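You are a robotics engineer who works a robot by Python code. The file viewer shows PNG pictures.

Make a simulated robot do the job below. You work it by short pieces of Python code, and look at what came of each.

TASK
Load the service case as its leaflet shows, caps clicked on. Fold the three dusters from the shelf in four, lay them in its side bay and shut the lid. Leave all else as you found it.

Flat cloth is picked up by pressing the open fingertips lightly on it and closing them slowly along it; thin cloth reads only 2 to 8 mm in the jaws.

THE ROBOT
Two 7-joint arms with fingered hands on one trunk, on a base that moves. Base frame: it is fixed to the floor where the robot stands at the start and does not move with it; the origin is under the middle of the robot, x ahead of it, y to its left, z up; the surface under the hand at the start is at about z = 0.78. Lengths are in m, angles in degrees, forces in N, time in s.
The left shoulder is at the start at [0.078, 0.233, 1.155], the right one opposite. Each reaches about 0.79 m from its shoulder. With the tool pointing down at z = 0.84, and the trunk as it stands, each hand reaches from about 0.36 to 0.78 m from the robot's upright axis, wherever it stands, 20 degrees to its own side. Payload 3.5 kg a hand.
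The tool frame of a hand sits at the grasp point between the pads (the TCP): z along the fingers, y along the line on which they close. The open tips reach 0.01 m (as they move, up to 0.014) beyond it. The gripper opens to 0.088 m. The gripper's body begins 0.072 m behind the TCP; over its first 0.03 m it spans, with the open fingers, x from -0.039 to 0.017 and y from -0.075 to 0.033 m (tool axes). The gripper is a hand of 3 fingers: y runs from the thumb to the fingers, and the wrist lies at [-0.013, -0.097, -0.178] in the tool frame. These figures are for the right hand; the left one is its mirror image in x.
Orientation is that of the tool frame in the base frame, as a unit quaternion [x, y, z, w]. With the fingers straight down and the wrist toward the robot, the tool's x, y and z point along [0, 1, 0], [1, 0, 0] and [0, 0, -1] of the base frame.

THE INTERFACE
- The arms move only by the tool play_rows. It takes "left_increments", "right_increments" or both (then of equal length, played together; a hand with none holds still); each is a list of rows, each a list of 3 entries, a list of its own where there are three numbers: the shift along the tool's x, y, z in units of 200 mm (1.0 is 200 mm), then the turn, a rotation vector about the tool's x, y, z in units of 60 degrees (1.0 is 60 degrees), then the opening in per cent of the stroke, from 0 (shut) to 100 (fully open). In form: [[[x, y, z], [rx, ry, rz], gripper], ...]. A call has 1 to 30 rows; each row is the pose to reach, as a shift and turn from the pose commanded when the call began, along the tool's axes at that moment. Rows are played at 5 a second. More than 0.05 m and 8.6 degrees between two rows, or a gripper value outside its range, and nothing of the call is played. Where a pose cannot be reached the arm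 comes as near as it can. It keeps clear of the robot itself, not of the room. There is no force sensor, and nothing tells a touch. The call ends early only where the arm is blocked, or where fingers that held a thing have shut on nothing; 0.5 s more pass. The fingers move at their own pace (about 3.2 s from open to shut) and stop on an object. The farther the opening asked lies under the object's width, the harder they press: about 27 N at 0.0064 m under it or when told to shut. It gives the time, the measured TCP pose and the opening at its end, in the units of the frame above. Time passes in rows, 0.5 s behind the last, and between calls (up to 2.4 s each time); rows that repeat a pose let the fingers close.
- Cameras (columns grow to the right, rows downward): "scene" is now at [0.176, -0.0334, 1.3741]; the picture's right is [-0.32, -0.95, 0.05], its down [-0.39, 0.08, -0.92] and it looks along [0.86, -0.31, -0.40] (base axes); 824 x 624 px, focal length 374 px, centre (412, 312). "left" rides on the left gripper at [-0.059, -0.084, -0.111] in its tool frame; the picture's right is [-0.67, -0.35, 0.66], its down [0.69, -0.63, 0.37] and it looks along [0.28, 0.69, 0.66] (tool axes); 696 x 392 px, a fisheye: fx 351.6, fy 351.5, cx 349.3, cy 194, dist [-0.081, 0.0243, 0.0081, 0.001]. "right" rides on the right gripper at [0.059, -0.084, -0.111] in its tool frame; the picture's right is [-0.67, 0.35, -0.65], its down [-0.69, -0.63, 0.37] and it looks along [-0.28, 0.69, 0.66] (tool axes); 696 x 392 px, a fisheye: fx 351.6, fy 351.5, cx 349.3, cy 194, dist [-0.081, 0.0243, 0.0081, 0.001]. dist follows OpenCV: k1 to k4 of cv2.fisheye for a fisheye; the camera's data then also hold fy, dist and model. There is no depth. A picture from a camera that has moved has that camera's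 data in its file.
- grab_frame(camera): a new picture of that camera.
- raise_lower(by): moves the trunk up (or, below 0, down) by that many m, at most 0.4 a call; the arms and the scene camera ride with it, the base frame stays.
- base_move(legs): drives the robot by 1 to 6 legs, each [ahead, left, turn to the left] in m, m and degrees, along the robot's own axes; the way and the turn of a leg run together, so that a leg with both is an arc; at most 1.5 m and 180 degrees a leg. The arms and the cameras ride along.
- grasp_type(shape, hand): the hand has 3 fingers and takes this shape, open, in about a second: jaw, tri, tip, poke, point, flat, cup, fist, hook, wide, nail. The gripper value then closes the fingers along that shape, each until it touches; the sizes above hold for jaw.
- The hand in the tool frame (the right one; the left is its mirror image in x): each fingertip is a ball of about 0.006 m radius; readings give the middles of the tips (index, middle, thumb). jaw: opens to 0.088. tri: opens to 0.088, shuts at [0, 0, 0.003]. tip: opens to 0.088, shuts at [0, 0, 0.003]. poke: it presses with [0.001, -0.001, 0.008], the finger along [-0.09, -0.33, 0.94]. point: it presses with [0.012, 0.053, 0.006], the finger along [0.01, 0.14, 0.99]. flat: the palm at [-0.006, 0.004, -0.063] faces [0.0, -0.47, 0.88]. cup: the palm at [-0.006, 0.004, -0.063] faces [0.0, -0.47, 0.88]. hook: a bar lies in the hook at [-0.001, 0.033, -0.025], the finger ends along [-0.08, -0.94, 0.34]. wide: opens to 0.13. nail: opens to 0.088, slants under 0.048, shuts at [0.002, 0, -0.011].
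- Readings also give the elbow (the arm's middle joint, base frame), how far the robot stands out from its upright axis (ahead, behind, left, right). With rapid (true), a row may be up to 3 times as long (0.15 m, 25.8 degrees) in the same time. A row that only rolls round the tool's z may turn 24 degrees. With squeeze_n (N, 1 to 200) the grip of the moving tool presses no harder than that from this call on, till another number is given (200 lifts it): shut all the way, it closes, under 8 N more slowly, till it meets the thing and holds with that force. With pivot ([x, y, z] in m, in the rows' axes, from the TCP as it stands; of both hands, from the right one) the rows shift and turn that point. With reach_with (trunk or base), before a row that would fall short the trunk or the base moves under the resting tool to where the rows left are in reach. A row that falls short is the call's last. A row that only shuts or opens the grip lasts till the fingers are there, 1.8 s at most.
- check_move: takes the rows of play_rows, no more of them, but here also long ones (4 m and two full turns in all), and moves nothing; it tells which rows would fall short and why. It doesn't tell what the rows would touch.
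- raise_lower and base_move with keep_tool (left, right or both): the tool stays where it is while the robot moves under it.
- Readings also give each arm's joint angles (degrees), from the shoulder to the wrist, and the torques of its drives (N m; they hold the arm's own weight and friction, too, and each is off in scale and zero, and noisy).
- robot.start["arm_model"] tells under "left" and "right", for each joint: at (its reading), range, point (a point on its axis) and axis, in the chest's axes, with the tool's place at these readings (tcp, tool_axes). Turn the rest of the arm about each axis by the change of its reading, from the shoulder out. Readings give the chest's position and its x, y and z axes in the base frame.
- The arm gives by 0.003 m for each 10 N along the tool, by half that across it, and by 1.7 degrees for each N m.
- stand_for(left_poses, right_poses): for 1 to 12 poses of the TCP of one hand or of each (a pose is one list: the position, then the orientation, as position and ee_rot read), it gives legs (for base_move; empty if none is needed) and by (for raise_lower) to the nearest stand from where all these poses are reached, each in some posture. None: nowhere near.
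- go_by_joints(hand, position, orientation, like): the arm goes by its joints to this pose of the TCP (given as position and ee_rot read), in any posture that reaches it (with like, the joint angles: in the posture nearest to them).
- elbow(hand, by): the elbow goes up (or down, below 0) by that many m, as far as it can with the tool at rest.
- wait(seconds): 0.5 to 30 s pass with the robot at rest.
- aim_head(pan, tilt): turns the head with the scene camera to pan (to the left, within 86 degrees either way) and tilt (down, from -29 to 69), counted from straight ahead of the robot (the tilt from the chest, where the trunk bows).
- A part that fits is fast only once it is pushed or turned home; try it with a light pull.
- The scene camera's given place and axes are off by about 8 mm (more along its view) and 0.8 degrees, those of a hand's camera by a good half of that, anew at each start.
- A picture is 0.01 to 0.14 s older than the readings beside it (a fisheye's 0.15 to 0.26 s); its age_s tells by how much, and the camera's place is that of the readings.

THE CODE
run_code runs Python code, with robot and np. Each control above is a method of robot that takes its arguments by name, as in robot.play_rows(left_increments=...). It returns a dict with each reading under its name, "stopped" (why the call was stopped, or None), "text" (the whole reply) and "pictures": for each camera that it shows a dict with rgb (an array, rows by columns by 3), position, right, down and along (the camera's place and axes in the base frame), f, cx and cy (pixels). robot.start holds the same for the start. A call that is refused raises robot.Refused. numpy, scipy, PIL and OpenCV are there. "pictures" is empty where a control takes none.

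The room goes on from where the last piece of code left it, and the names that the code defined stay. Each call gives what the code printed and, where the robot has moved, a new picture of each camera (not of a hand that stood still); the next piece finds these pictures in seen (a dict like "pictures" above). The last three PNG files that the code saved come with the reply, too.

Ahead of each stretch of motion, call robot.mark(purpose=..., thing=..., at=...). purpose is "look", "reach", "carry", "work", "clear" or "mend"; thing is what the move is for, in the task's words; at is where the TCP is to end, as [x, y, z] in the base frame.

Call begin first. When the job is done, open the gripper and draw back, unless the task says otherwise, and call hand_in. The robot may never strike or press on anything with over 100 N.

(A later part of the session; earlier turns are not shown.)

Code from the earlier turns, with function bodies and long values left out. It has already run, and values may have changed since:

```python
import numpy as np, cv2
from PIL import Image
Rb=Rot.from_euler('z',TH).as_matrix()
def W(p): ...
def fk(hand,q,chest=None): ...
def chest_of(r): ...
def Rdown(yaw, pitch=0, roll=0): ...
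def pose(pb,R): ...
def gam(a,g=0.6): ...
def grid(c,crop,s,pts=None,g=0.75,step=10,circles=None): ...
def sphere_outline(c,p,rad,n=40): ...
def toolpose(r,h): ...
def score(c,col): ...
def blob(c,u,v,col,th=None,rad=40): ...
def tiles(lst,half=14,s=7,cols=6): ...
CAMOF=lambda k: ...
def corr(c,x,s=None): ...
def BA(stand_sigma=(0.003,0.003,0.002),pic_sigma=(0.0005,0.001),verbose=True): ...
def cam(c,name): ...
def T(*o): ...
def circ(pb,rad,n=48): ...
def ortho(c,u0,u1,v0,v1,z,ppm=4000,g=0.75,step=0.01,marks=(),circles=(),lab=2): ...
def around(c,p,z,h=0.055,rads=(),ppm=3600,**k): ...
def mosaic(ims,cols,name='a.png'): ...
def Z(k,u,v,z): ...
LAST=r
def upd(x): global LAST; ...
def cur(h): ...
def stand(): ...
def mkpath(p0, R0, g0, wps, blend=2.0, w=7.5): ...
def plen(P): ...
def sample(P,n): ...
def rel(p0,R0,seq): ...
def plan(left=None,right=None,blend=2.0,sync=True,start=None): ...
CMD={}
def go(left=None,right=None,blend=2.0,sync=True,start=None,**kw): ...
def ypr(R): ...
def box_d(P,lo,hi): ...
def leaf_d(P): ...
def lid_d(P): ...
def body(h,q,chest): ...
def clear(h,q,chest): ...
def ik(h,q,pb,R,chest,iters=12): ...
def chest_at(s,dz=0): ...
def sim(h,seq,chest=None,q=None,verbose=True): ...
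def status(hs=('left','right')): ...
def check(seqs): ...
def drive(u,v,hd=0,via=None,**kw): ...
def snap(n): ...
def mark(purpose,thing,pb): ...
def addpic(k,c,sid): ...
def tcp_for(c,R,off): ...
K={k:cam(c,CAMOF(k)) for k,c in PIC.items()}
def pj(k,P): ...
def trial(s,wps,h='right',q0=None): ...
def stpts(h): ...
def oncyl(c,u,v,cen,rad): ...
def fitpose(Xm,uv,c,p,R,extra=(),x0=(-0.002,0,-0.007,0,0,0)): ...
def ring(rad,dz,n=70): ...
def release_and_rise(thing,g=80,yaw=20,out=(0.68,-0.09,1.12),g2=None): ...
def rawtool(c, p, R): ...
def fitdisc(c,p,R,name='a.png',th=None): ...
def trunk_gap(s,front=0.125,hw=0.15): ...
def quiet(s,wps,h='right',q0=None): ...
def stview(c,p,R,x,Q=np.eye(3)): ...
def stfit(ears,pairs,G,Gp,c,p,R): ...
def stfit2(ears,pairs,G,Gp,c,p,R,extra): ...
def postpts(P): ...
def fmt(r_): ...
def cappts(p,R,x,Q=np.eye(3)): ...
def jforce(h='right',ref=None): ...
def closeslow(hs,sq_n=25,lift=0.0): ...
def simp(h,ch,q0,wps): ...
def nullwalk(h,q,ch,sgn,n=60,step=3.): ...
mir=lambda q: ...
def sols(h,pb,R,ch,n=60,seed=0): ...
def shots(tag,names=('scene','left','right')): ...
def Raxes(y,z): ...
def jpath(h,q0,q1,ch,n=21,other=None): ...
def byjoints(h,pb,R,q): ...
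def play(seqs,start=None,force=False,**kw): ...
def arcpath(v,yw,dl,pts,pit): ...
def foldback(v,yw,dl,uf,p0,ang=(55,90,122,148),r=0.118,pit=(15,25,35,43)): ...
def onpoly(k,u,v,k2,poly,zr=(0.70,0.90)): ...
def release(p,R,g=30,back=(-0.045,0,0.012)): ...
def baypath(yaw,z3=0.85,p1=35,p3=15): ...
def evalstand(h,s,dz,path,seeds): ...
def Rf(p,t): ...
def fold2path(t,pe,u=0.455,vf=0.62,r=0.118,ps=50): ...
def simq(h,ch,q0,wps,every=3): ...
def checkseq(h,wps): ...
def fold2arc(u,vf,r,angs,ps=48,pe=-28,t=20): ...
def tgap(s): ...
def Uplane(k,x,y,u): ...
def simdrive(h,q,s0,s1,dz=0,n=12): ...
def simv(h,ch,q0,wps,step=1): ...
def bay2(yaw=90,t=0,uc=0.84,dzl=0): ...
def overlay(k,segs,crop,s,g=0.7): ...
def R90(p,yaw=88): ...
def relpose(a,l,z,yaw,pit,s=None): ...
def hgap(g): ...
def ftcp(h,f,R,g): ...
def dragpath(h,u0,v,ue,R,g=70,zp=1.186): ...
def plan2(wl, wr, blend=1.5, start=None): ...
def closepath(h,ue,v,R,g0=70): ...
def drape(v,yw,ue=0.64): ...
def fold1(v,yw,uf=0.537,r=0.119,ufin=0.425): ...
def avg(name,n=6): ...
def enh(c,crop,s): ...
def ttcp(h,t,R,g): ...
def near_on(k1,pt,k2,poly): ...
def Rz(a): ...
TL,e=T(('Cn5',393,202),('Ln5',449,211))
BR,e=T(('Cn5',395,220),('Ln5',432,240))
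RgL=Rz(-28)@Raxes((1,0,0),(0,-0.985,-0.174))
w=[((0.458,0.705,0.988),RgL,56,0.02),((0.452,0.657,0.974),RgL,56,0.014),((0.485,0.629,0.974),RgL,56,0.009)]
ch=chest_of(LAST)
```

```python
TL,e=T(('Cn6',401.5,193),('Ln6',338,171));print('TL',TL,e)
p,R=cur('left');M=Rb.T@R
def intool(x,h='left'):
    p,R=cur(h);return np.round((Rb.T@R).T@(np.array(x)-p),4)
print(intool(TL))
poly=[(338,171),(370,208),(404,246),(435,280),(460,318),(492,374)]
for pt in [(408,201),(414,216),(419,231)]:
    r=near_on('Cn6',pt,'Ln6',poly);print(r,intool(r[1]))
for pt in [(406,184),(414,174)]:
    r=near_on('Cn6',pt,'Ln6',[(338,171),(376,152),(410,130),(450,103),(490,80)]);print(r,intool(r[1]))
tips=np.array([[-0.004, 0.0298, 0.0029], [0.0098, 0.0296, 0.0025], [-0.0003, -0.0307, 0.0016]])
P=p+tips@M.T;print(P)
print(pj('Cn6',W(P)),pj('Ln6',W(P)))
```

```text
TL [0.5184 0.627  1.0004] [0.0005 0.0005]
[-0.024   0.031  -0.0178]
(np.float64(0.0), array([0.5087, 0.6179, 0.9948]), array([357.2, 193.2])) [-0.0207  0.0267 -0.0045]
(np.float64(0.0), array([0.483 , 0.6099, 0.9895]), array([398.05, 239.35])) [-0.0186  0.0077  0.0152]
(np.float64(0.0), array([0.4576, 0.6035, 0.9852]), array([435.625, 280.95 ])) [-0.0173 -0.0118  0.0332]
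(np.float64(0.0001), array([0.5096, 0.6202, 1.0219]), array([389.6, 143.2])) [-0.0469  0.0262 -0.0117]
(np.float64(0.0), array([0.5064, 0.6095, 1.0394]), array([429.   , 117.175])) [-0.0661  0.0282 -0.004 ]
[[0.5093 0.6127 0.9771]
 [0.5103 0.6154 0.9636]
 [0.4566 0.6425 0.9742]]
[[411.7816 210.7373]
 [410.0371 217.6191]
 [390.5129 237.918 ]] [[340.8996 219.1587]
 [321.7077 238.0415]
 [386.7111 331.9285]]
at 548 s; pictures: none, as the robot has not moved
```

```python
p0=CMD['left'][0].copy();M=Rb.T@RgL
w=[(p0+M@[-0.003,0.004,0.010],RgL,56,0.006),(p0+M@[-0.02,0.006,0.009],RgL,56,0.008),(p0+M@[-0.040,0.008,0.005],RgL,54,0.008)]
x=go(left=w,blend=1.0)
status()
shots('n7')
Image.fromarray(grid(K['Cn7'],(320,110,500,270),6)).save('a.png')
Image.fromarray(grid(K['Ln7'],(200,60,560,392),3)).save('b.png')
```

```text
t 550.2 stand [-0.0863  0.6224 -0.4   ] travel [-0.213, 0.241] out [0.64, 0.26, 0.4, 0.43]
left [0.4864 0.6145 1.0125] ypr [-28.2   0.2 -80.1] gap 0.0473 elbow [0.2301 0.9468 0.977 ] q [56.4, 29.3, -26.7, 74.3, 130.9, -63.0, 36.4]
   tips [[-0.0052, 0.0298, 0.0036], [0.0098, 0.0296, 0.0025], [-0.0003, -0.0307, 0.0016]] {'leaf': 0.314, 'lid': 0.585, 'shelf': 0.338, 'table': 0.204, 'case': 0.466}
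right [0.4806 0.559  1.2104] ypr [88.  27.   0.1] gap 0.0013 elbow [0.2717 0.2697 1.176 ] q [92.1, 45.9, -35.8, 67.1, 149.8, -91.9, -14.6]
   tips [[0.0051, 0.0071, 0.0028], [-0.0082, 0.0025, 0.001], [0.0011, -0.0006, -0.0002]] {'leaf': 0.268, 'lid': 0.52, 'shelf': 0.33, 'table': 0.357, 'case': 0.463}
at 551 s; pictures: scene, left, a.png, b.png
```

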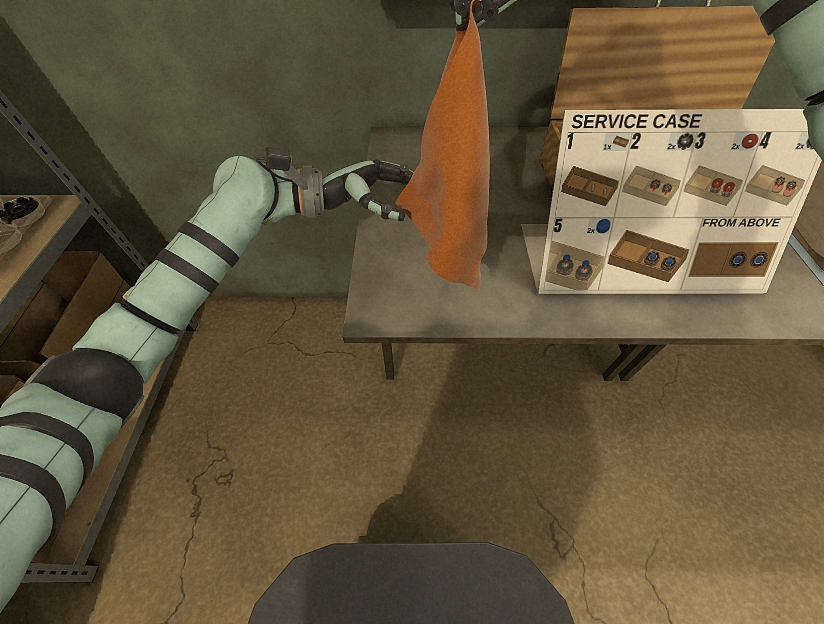

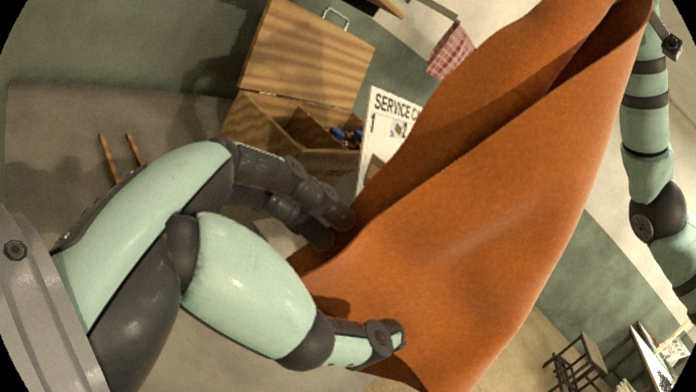

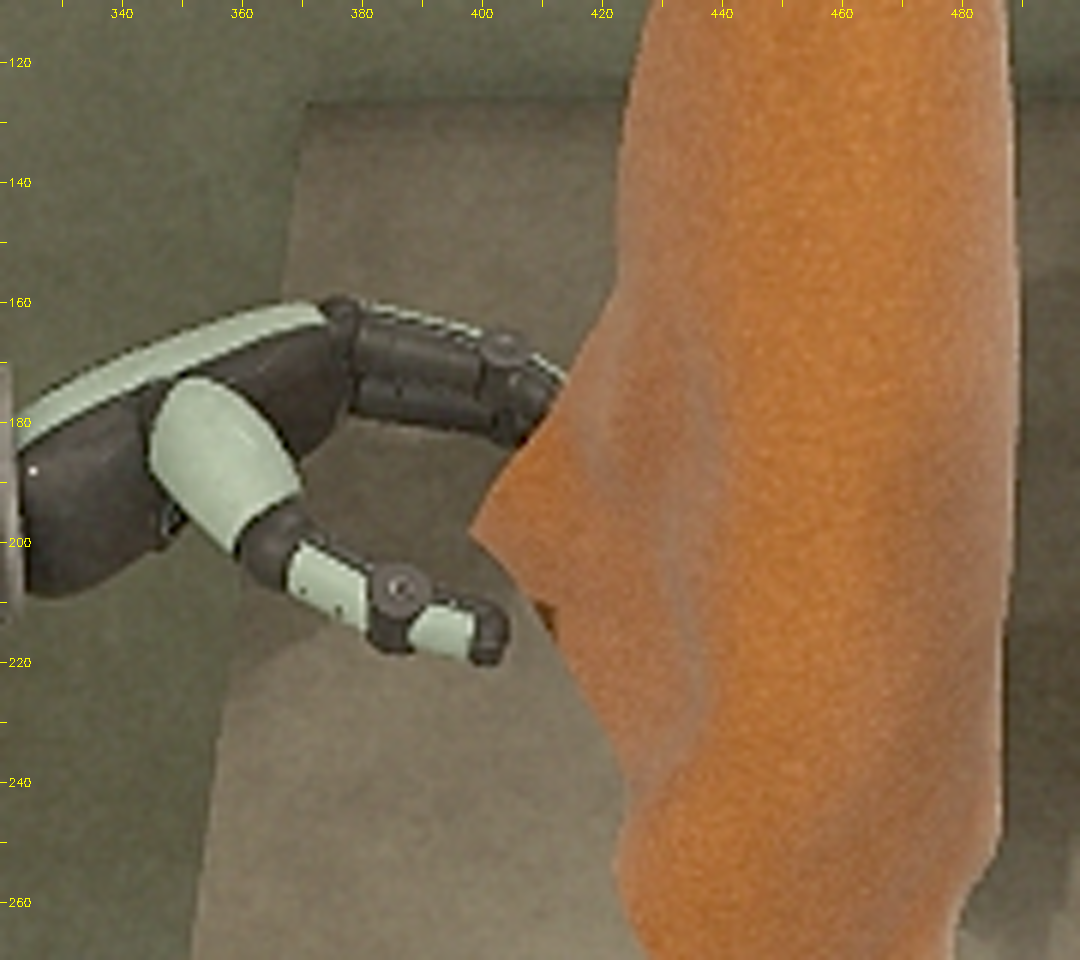

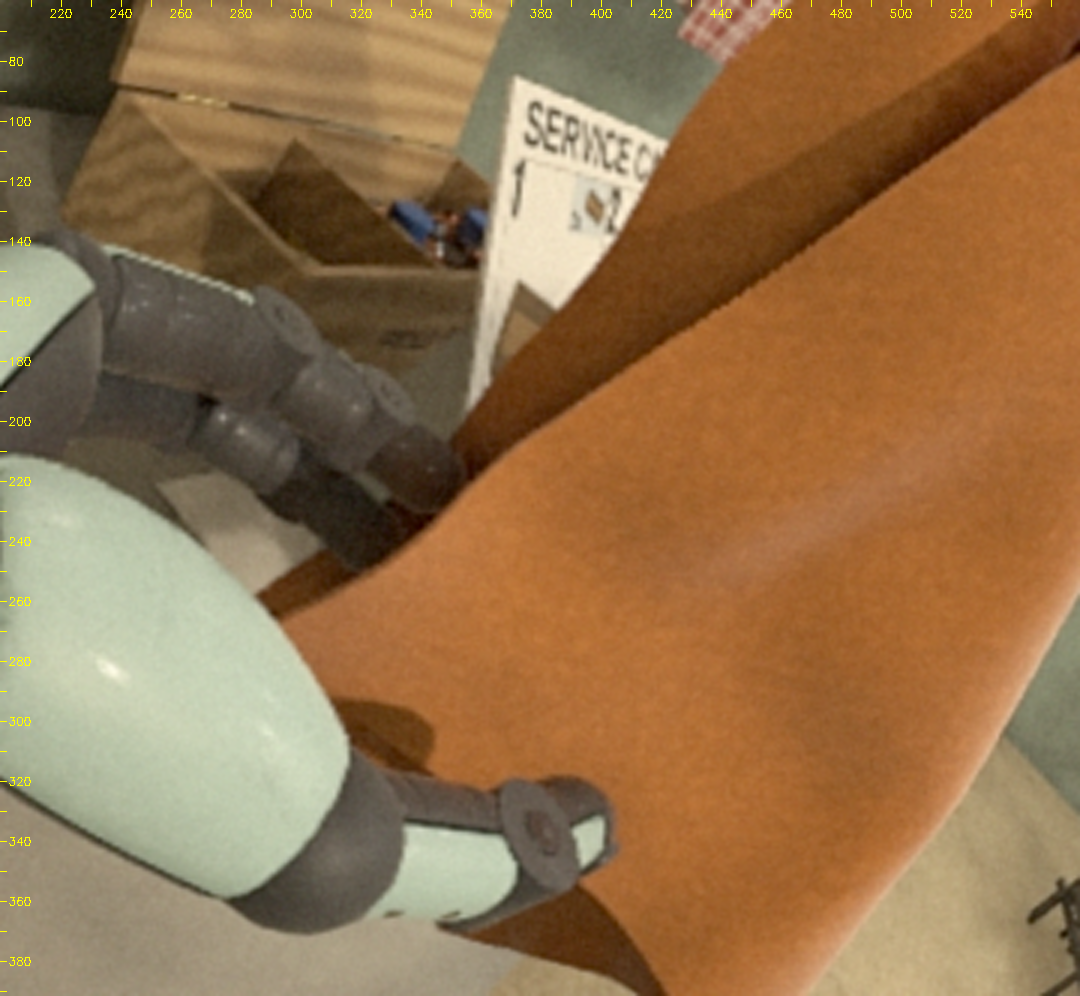

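```python
p1=CMD['left'][0]+M@[0.001,0.010,0.0]
wl=[(p1,RgL,0,0.01,8),(None,None,0,0.01,2),((0.48,0.665,1.05),Rdown(-20,4,-58),0,0.016),((0.465,0.715,1.11),Rdown(-12,10,-28),0,0.016),((0.45,0.738,1.16),Rdown(-5,16,0),0,0.014)]
pr,Rr=CMD['right']
wr=[(pr,Rr,0,0.01),(None,None,0,0.01),((0.475,0.545,1.205),Rdown(60,23),0,0.016),((0.465,0.52,1.185),Rdown(30,19),0,0.016),((0.45,0.508,1.16),Rdown(5,16),0,0.014)]
st={'left':CMD['left'],'right':CMD['right']}
s=plan2(wl,wr,blend=1.5,start=st)
print(len(s['left']),[round(float(np.linalg.norm(a[0]-b[0])),3) for a,b in zip(s['left'],s['right'])])
ch=chest_of(LAST)
print(simp('left',ch,LAST['left_joint angles'],wl)[1]);print(simp('right',ch,LAST['right_joint angles'],wr)[1])
mark('mend','orange duster',(0.45,0.738,1.16))
x=play(s,start=st)
status()
shots('n8')
Image.fromarray(grid(K['Cn8'],(220,0,620,330),3)).save('a.png')
```

```text
25 [0.205, 0.205, 0.205, 0.205, 0.205, 0.205, 0.205, 0.205, 0.205, 0.205, 0.203, 0.199, 0.196, 0.195, 0.195, 0.194, 0.194, 0.196, 0.201, 0.207, 0.211, 0.215, 0.221, 0.227, 0.23]
err 0.0001 ext 0.514 dq 8 margin J4 28 leaf 0.306 lid 0.574 shelf 0.328 table 0.200 case 0.456 q [  99   63  -55  116   94 -105  102] elb [0.23 1.03 1.22]
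err 0.0001 ext 0.520 dq 12 margin J5 15 leaf 0.268 lid 0.520 shelf 0.330 table 0.356 case 0.462 q [110  65 -69 115  93 -95 102] elb [0.22 0.21 1.26]
t 556.7 stand [-0.0863  0.6224 -0.4   ] travel [-0.213, 0.241] out [0.57, 0.26, 0.48, 0.46]
left [0.4502 0.7387 1.1598] ypr [-5.2 16.  -0.2] gap 0.0 elbow [0.2307 1.0291 1.221 ] q [98.9, 63.3, -53.9, 116.3, 94.7, -105.6, 102.1]
   tips [[-0.0048, 0.0039, 0.0041], [0.0104, 0.0006, 0.0026], [0.0007, -0.0035, 0.0031]] {'leaf': 0.461, 'lid': 0.747, 'shelf': 0.418, 'table': 0.427, 'case': 0.646}
right [0.4505 0.5075 1.1603] ypr [ 5.4 16.3 -0.2] gap 0.0011 elbow [0.2146 0.2123 1.262 ] q [110.5, 65.8, -68.7, 116.0, 93.5, -95.0, 102.1]
   tips [[0.0053, 0.0068, 0.0033], [-0.0086, 0.0014, -0.0005], [0.0019, -0.0008, 0.0]] {'leaf': 0.309, 'lid': 0.624, 'shelf': 0.418, 'table': 0.427, 'case': 0.502}
at 557 s; pictures: scene, right, left, a.png
```

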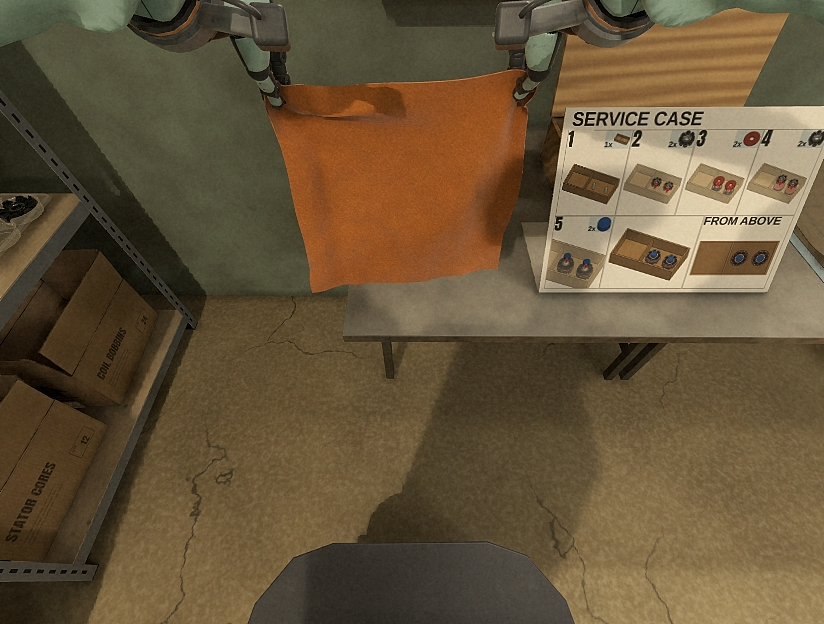

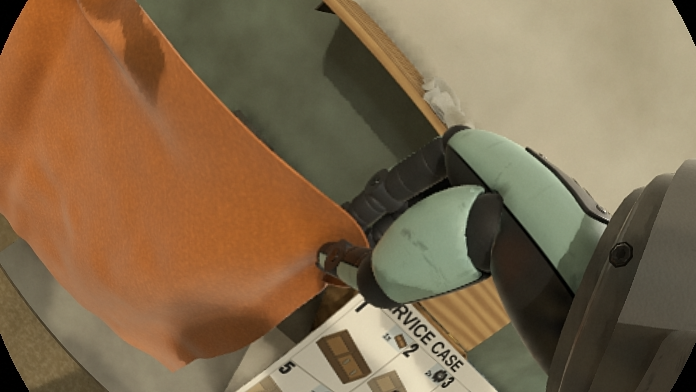

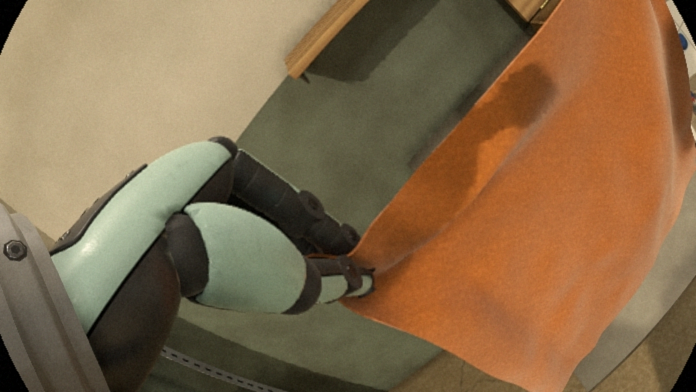

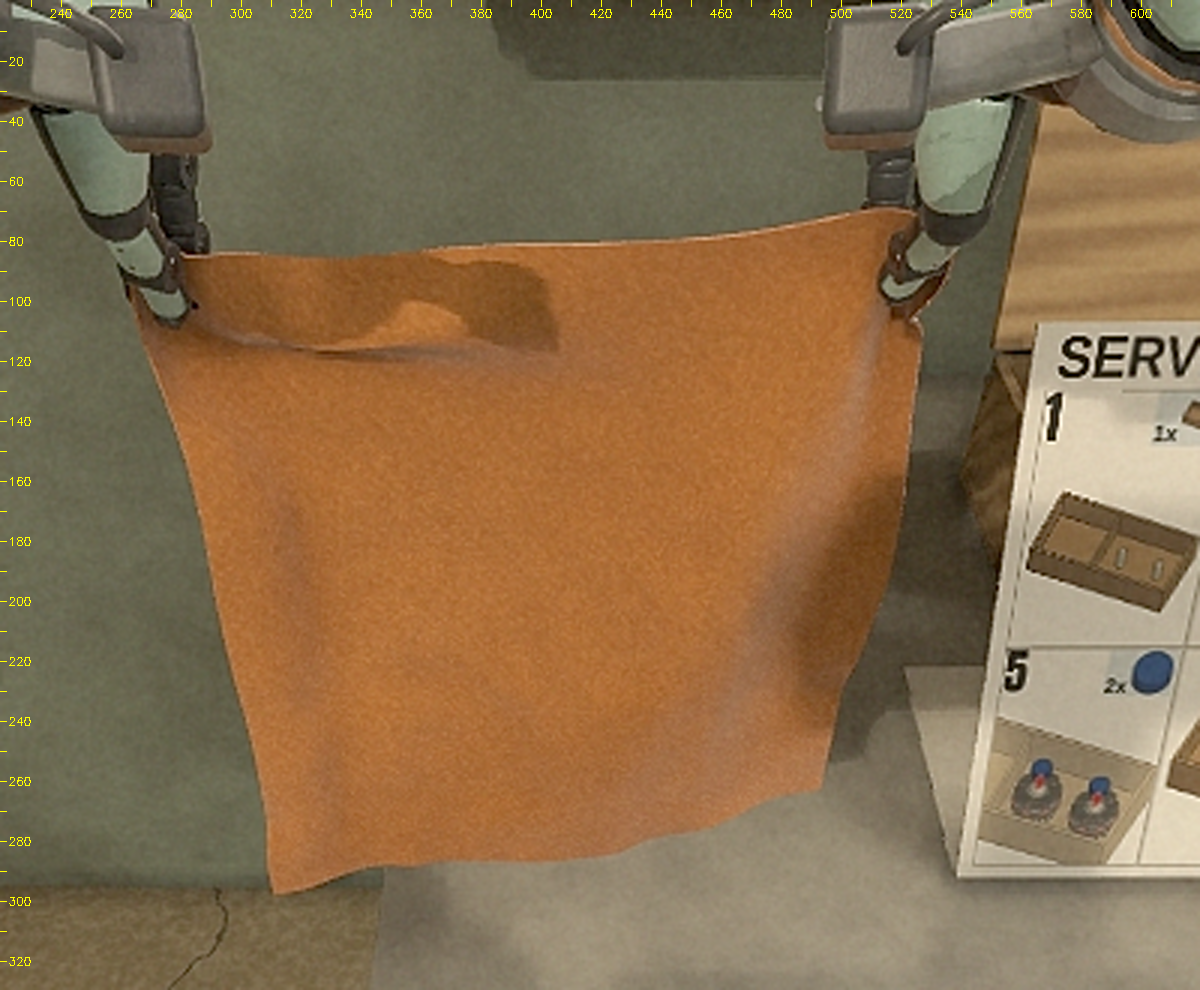

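```python
print(T(('Cn8',493,263),('Rn8',175,370)))
print(Z('Cn8',310,297,0.90))
def drape(v,yw,ue=0.65,u0=0.365):
    w=[((u0+0.005,v,1.08),Rdown(yw,16),0,0.022),((u0,v,1.0),None,0,0.016)]
    for (r,a),pt in zip([(0.207,80),(0.205,60),(0.207,38)],(16,15,12)):
        w.append(((0.417+r*np.cos(np.radians(a)),v,0.78+r*np.sin(np.radians(a))),Rdown(yw,pt),0,0.016))
    return w+[((0.62,v,0.848),Rdown(yw,10),0,0.014),((ue,v,0.84),Rdown(yw,14),0,0.008)]
wl=drape(0.742,-5);wr=drape(0.505,5)
ch=chest_of(LAST)
print(simp('left',ch,LAST['left_joint angles'],wl)[1]);print(simp('right',ch,LAST['right_joint angles'],wr)[1])
s=plan2(wl,wr,blend=3,start={'left':CMD['left'],'right':CMD['right']});print(len(s['left']))
check(s)
```

```text
(array([0.4559, 0.4889, 0.9183]), array([0.0041, 0.0041]))
[0.4105 0.7625 0.9   ]
err 0.0001 ext 0.548 dq 4 margin J4 2 leaf 0.293 lid 0.544 shelf 0.311 table 0.108 case 0.431 q [ 77  32 -71  55  49 -46  69] elb [0.28 0.92 1.06]
err 0.0001 ext 0.551 dq 4 margin J4 3 leaf 0.072 lid 0.358 shelf 0.309 table 0.106 case 0.213 q [ 83  31 -84  53  53 -42  75] elb [0.29 0.33 1.08]
38
every row is in reach
left fingertips at the last pose, as now bent (base frame): [[0.718, 0.674, 0.837], [0.719, 0.689, 0.837], [0.713, 0.681, 0.836]]
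right fingertips at the last pose, as now bent (base frame): [[0.7, 0.449, 0.838], [0.693, 0.435, 0.84], [0.692, 0.446, 0.839]]
at 559 s; pictures: scene
```

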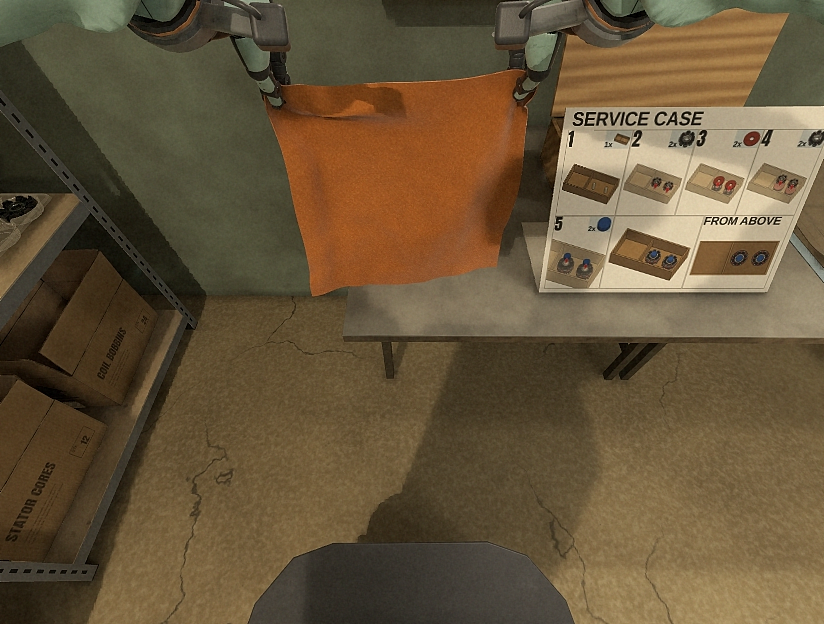

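```python
wl=drape(0.742,-5,0.648,0.378);wr=drape(0.505,5,0.648,0.378)
st={'left':CMD['left'],'right':CMD['right']}
s=plan2(wl,wr,blend=3,start=st)
mark('work','orange duster',(0.648,0.742,0.84))
x=play(s,start=st,force=True)
status()
shots('n9')
Image.fromarray(ortho(K['Cn9'],0.36,0.72,0.42,0.82,0.781,ppm=2500)).save('a.png')
```

```text
t 566.7 stand [-0.0863  0.6224 -0.4   ] travel [-0.213, 0.241] out [0.77, 0.26, 0.37, 0.36]
left [0.6492 0.741  0.8399] ypr [-5.2 14.  -0.1] gap 0.0 elbow [0.2756 0.9218 1.054 ] q [76.2, 32.2, -69.2, 56.8, 48.2, -47.7, 69.2]
   tips [[-0.0048, 0.0039, 0.0041], [0.0104, 0.0006, 0.0026], [0.0007, -0.0035, 0.0031]] {'leaf': 0.293, 'lid': 0.546, 'shelf': 0.311, 'table': 0.111, 'case': 0.433}
right [0.6495 0.5042 0.8407] ypr [ 5.3 14.  -0.2] gap 0.0009 elbow [0.2827 0.325  1.079 ] q [82.4, 32.0, -81.9, 55.5, 51.8, -43.6, 75.6]
   tips [[0.0053, 0.0068, 0.0033], [-0.0086, 0.0014, -0.0005], [0.0019, -0.0008, 0.0]] {'leaf': 0.072, 'lid': 0.361, 'shelf': 0.308, 'table': 0.111, 'case': 0.215}
at 567 s; pictures: scene, right, left, a.png
```

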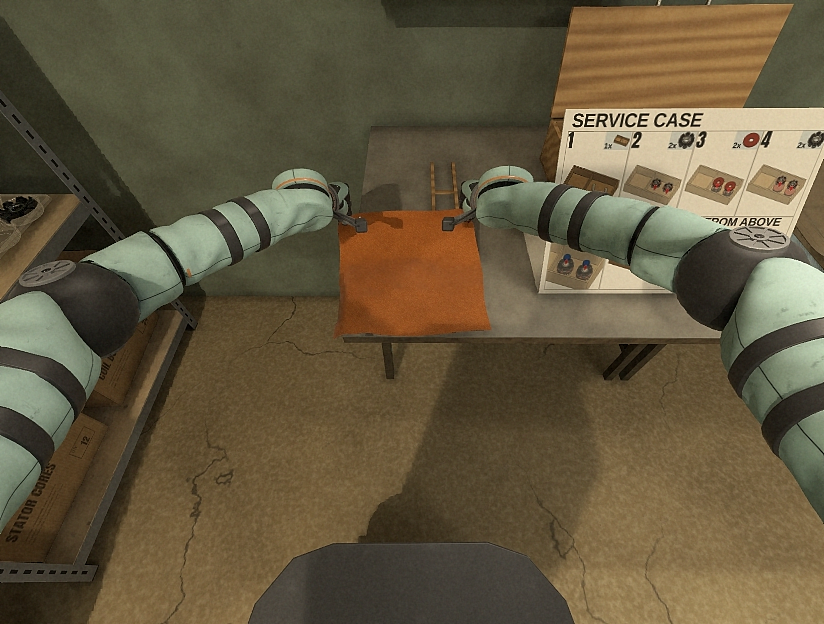

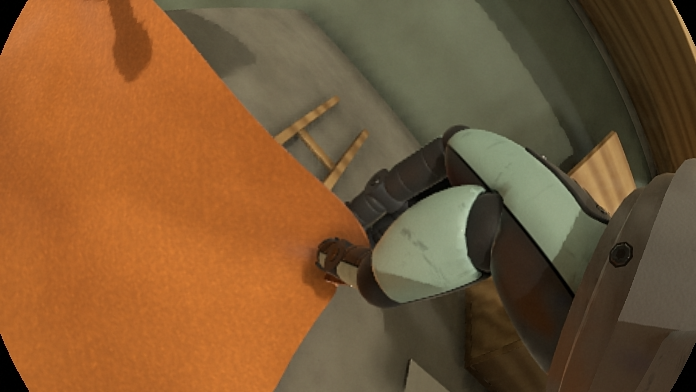

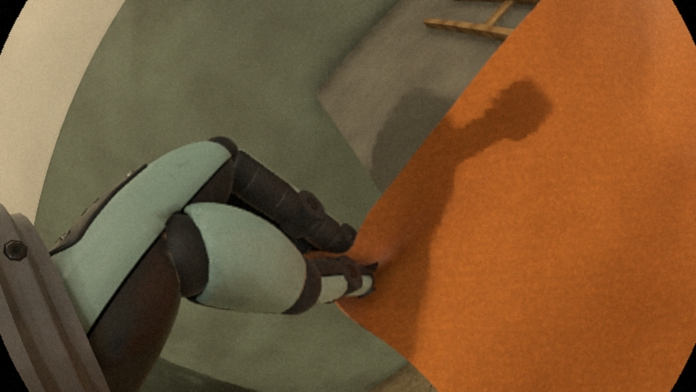

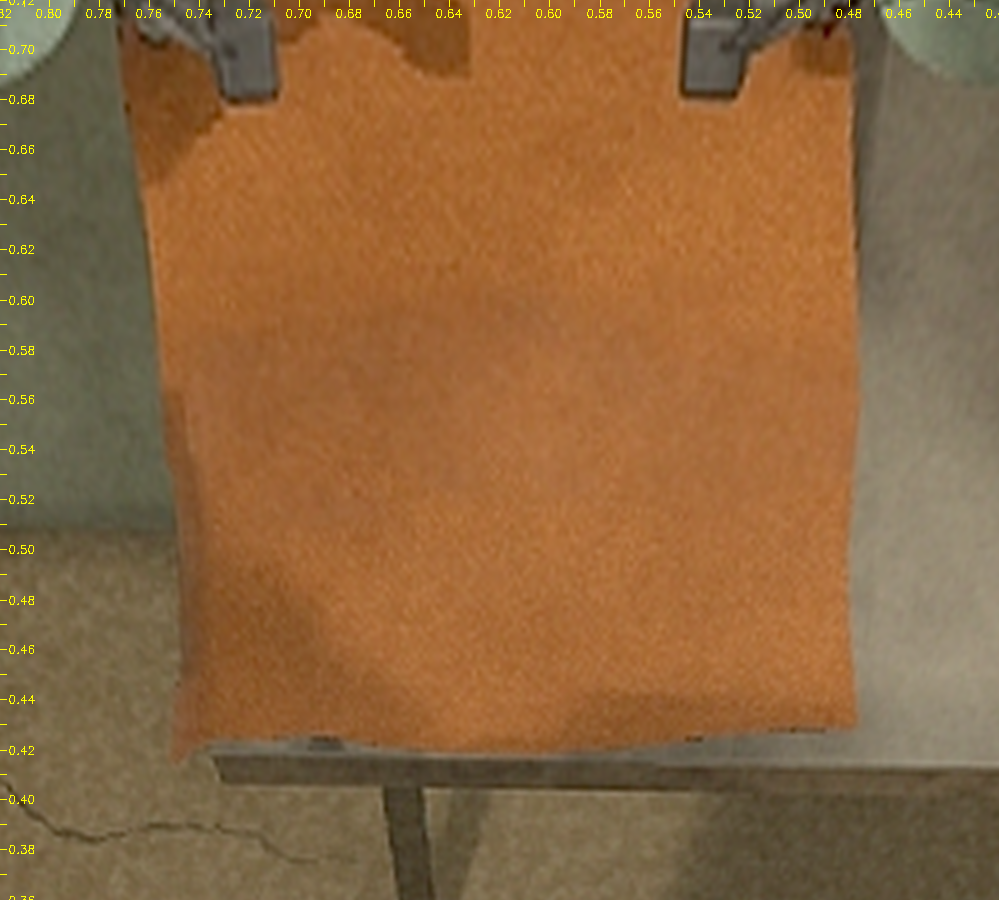

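```python
def redrape(v,yw,ue):
    w=[((0.42+r*np.cos(np.radians(a)),v,0.78+r*np.sin(np.radians(a))),Rdown(yw,16),0,0.022) for r,a in [(0.228,35),(0.232,60),(0.245,82)]]
    w+=[((0.385,v,1.045),None,0,0.018),((0.377,v,1.005),None,0,0.014)]
    for (r,a),pt in zip([(0.207,80),(0.205,60),(0.205,38)],(16,15,12)):
        w.append(((0.417+r*np.cos(np.radians(a)),v,0.78+r*np.sin(np.radians(a))),Rdown(yw,pt),0,0.016))
    return w+[((0.608,v,0.855),Rdown(yw,12),0,0.014),((ue,v,0.84),Rdown(yw,14),0,0.008)]
wl=redrape(0.746,-5,0.628);wr=redrape(0.508,5,0.623)
st={'left':CMD['left'],'right':CMD['right']}
s=plan2(wl,wr,blend=2,start=st);print(len(s['left']))
mark('mend','orange duster',(0.628,0.746,0.84))
x=play(s,start=st,force=True)
status()
shots('n10')
Image.fromarray(ortho(K['Cn10'],0.36,0.72,0.42,0.82,0.781,ppm=2500)).save('a.png')
```

```text
44
t 576.3 stand [-0.0863  0.6224 -0.4   ] travel [-0.213, 0.241] out [0.74, 0.26, 0.39, 0.39]
left [0.6292 0.7451 0.8395] ypr [-5.2 14.2 -0.2] gap 0.0 elbow [0.2683 0.9452 1.053 ] q [74.3, 36.3, -69.6, 65.8, 45.5, -51.4, 75.7]
   tips [[-0.0048, 0.0039, 0.0041], [0.0104, 0.0006, 0.0026], [0.0007, -0.0035, 0.0031]] {'leaf': 0.3, 'lid': 0.561, 'shelf': 0.327, 'table': 0.111, 'case': 0.446}
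right [0.6242 0.5071 0.8407] ypr [ 5.4 13.8 -0.2] gap 0.0009 elbow [0.2786 0.3035 1.085 ] q [82.1, 36.3, -83.7, 66.1, 48.5, -48.4, 84.6]
   tips [[0.0053, 0.0068, 0.0033], [-0.0086, 0.0014, -0.0005], [0.0019, -0.0008, 0.0]] {'leaf': 0.079, 'lid': 0.384, 'shelf': 0.327, 'table': 0.11, 'case': 0.231}
at 576 s; pictures: scene, right, left, a.png
```

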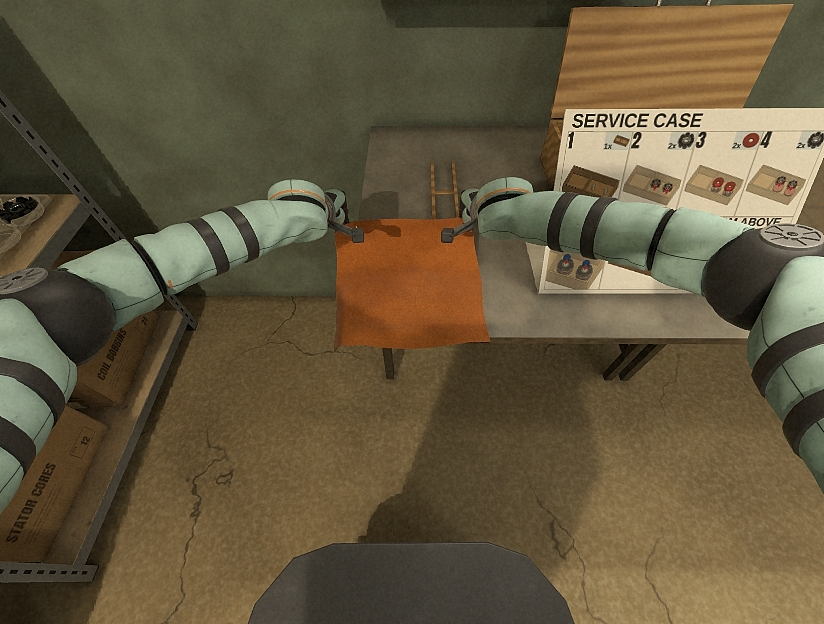

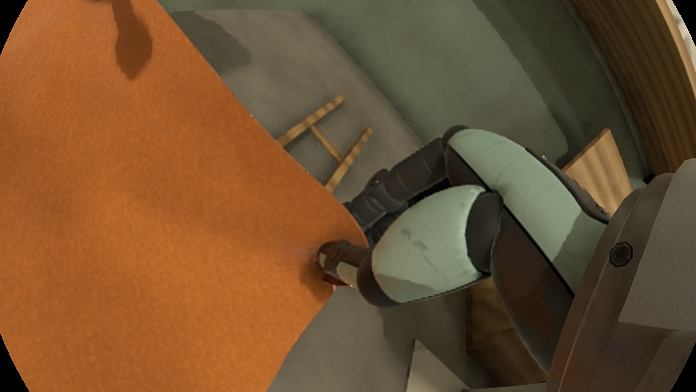

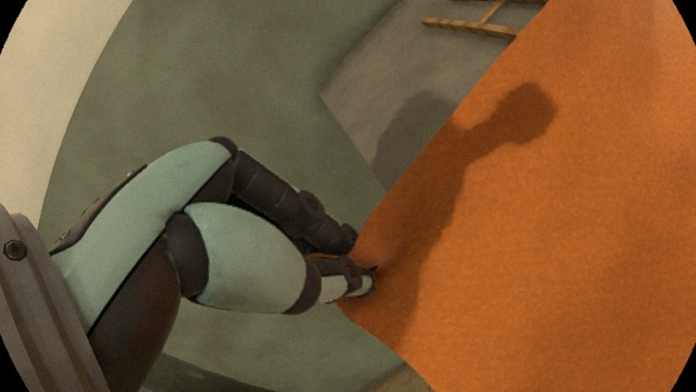

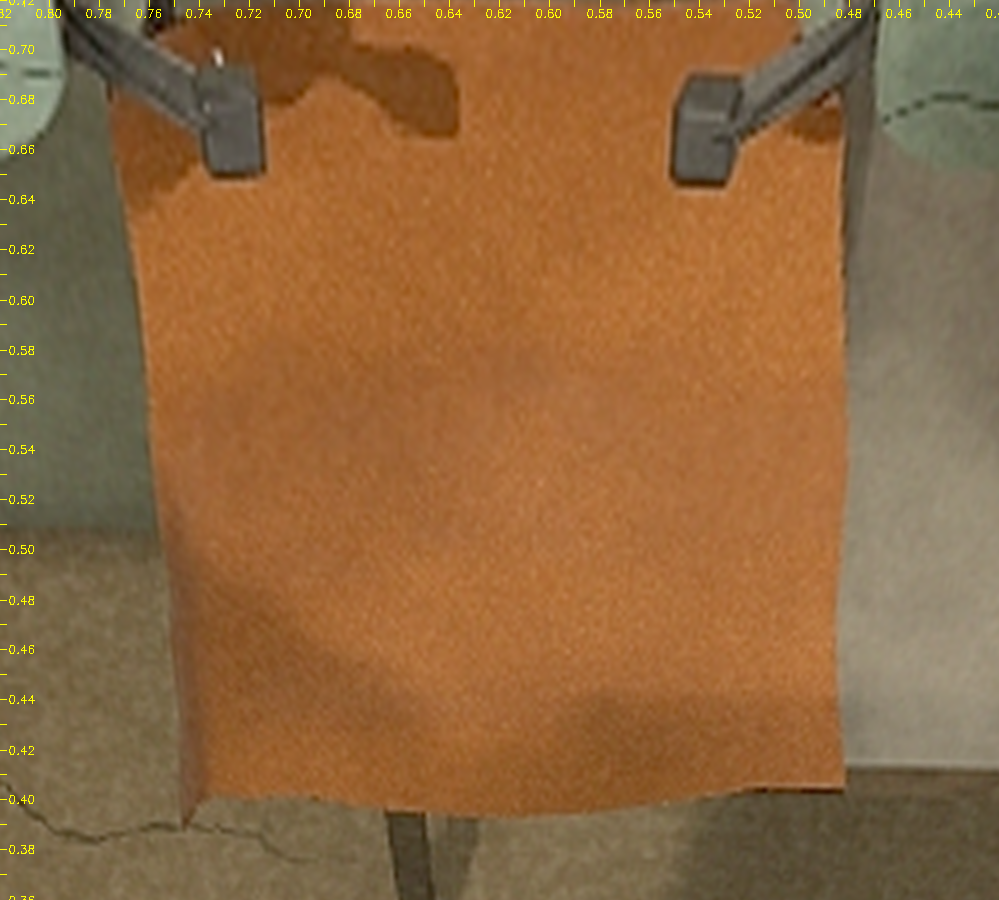

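```python
def fold1b(v,yw,du=0):
    P=[(0.598,0.877,16),(0.537,0.897,25),(0.477,0.879,35),(0.438,0.843,43),(0.416,0.808,48)]
    return [((u+du,v,z),Rdown(yw,pt),0,0.016 if i<4 else 0.012) for i,(u,z,pt) in enumerate(P)]
wl=fold1b(0.745,-5,0);wr=fold1b(0.507,5,0.005)
st={'left':CMD['left'],'right':CMD['right']}
s=plan2(wl,wr,blend=2,start=st);print(len(s['left']))
mark('work','orange duster',(0.416,0.745,0.808))
x=play(s,start=st)
status()
shots('n11')
Image.fromarray(ortho(K['Cn11'],0.34,0.62,0.42,0.82,0.785,ppm=3000)).save('a.png')
```

```text
20
t 581.3 stand [-0.0863  0.6224 -0.4   ] travel [-0.213, 0.241] out [0.52, 0.26, 0.48, 0.47]
left [0.4169 0.7443 0.8075] ypr [-5.4 47.7 -0.1] gap 0.0 elbow [0.1395 1.0379 0.944 ] q [39.2, 46.6, -73.7, 113.4, -23.5, -84.2, 126.7]
   tips [[-0.0052, 0.0033, 0.0031], [0.0098, 0.0012, 0.0025], [0.0007, -0.0035, 0.0031]] {'leaf': 0.373, 'lid': 0.738, 'shelf': 0.57, 'table': 0.071, 'case': 0.591}
right [0.4217 0.5059 0.8086] ypr [ 5.6 47.9 -0.4] gap 0.0009 elbow [0.1802 0.2152 0.972 ] q [50.8, 45.9, -86.0, 112.0, -14.9, -93.9, 136.7]
   tips [[0.0053, 0.0068, 0.0033], [-0.0086, 0.0014, -0.0005], [0.0019, -0.0008, 0.0]] {'leaf': 0.177, 'lid': 0.6, 'shelf': 0.564, 'table': 0.065, 'case': 0.413}
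at 581 s; pictures: scene, right, left, a.png
```

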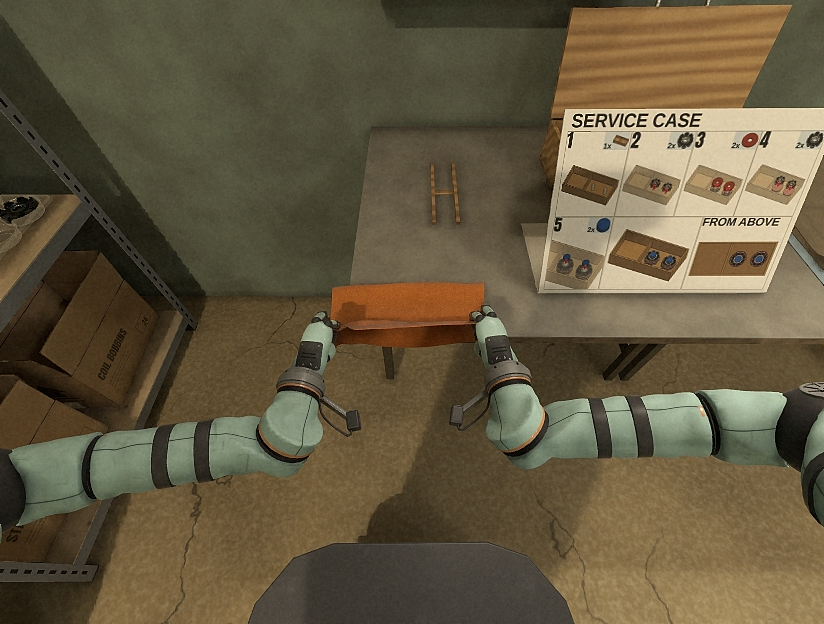

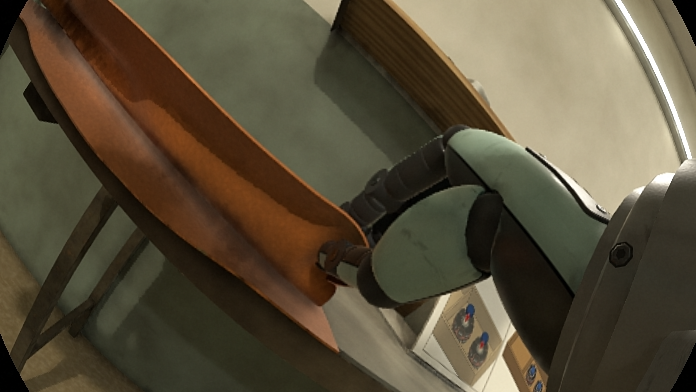

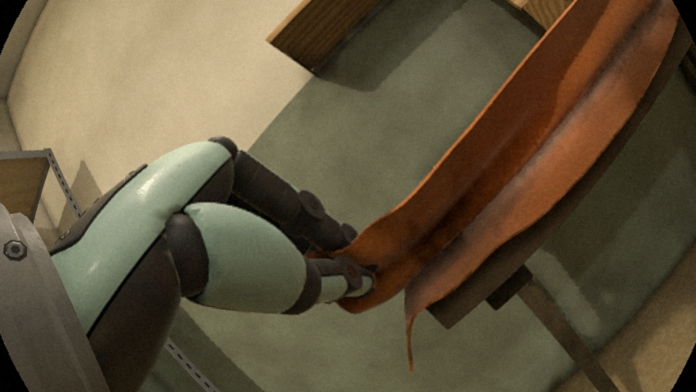

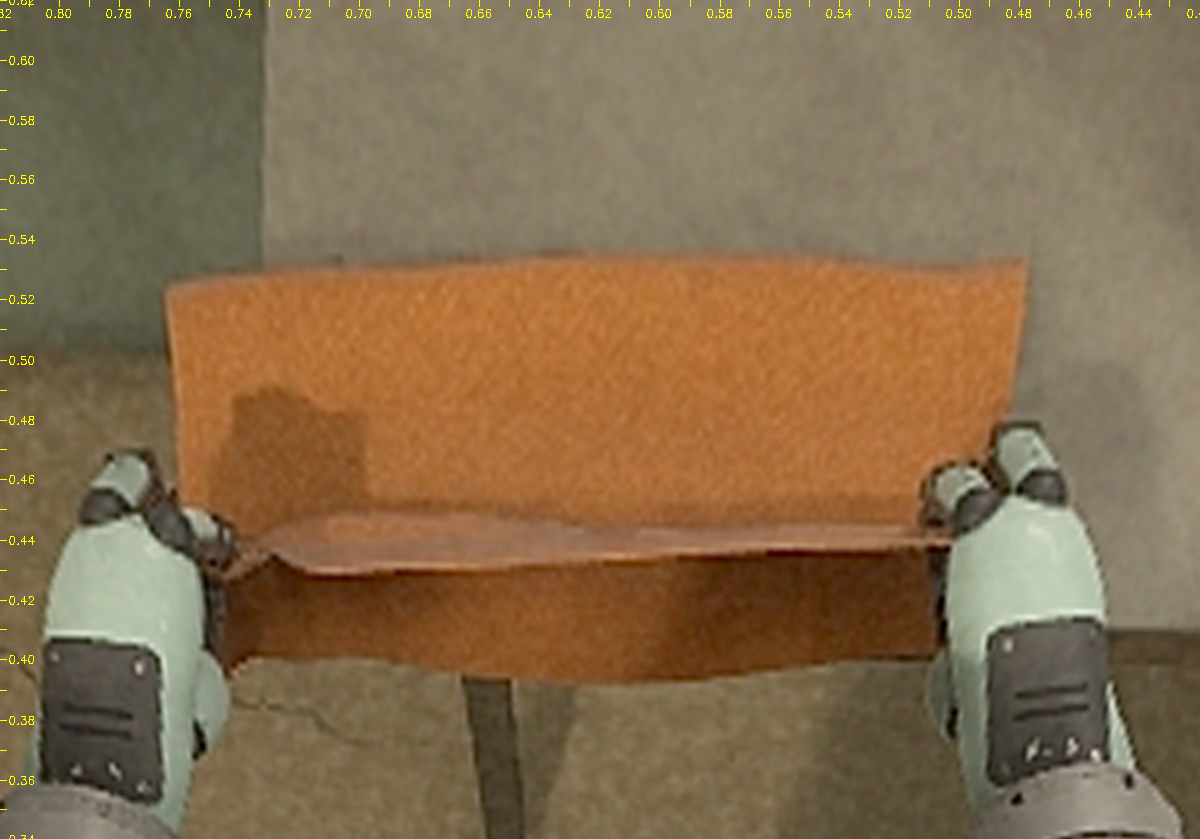

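```python
wl=release((0.410,0.745,0.799),Rdown(-5,50));wr=release((0.415,0.506,0.799),Rdown(5,50))
st={'left':CMD['left'],'right':CMD['right']}
s=plan2(wl,wr,blend=1.0,start=st);print(len(s['left']))
mark('clear','orange duster',(0.373,0.745,0.82))
x=play(s,start=st)
status()
shots('n12')
Image.fromarray(ortho(K['Cn12'],0.34,0.62,0.42,0.82,0.785,ppm=3000)).save('a.png')
```

```text
11
t 584.0 stand [-0.0863  0.6224 -0.4   ] travel [-0.213, 0.241] out [0.49, 0.26, 0.49, 0.48]
left [0.3741 0.7443 0.8198] ypr [-5.1 50.2 -0.5] gap 0.0323 elbow [0.1166 1.0469 0.936 ] q [34.4, 47.8, -74.9, 120.4, -27.7, -90.1, 127.1]
   tips [[-0.0051, 0.0235, 0.0038], [0.0087, 0.0237, 0.0041], [0.0003, -0.0234, 0.0035]] {'leaf': 0.401, 'lid': 0.773, 'shelf': 0.604, 'table': 0.11, 'case': 0.62}
right [0.3788 0.5051 0.8201] ypr [ 5.3 50.2  0.1] gap 0.0321 elbow [0.161  0.2054 0.961 ] q [46.4, 47.0, -87.0, 119.1, -18.2, -101.3, 137.1]
   tips [[0.0046, 0.0223, 0.0034], [-0.0092, 0.0218, 0.0047], [-0.0016, -0.0233, 0.0021]] {'leaf': 0.215, 'lid': 0.641, 'shelf': 0.598, 'table': 0.104, 'case': 0.453}
at 584 s; pictures: scene, right, left, a.png
```

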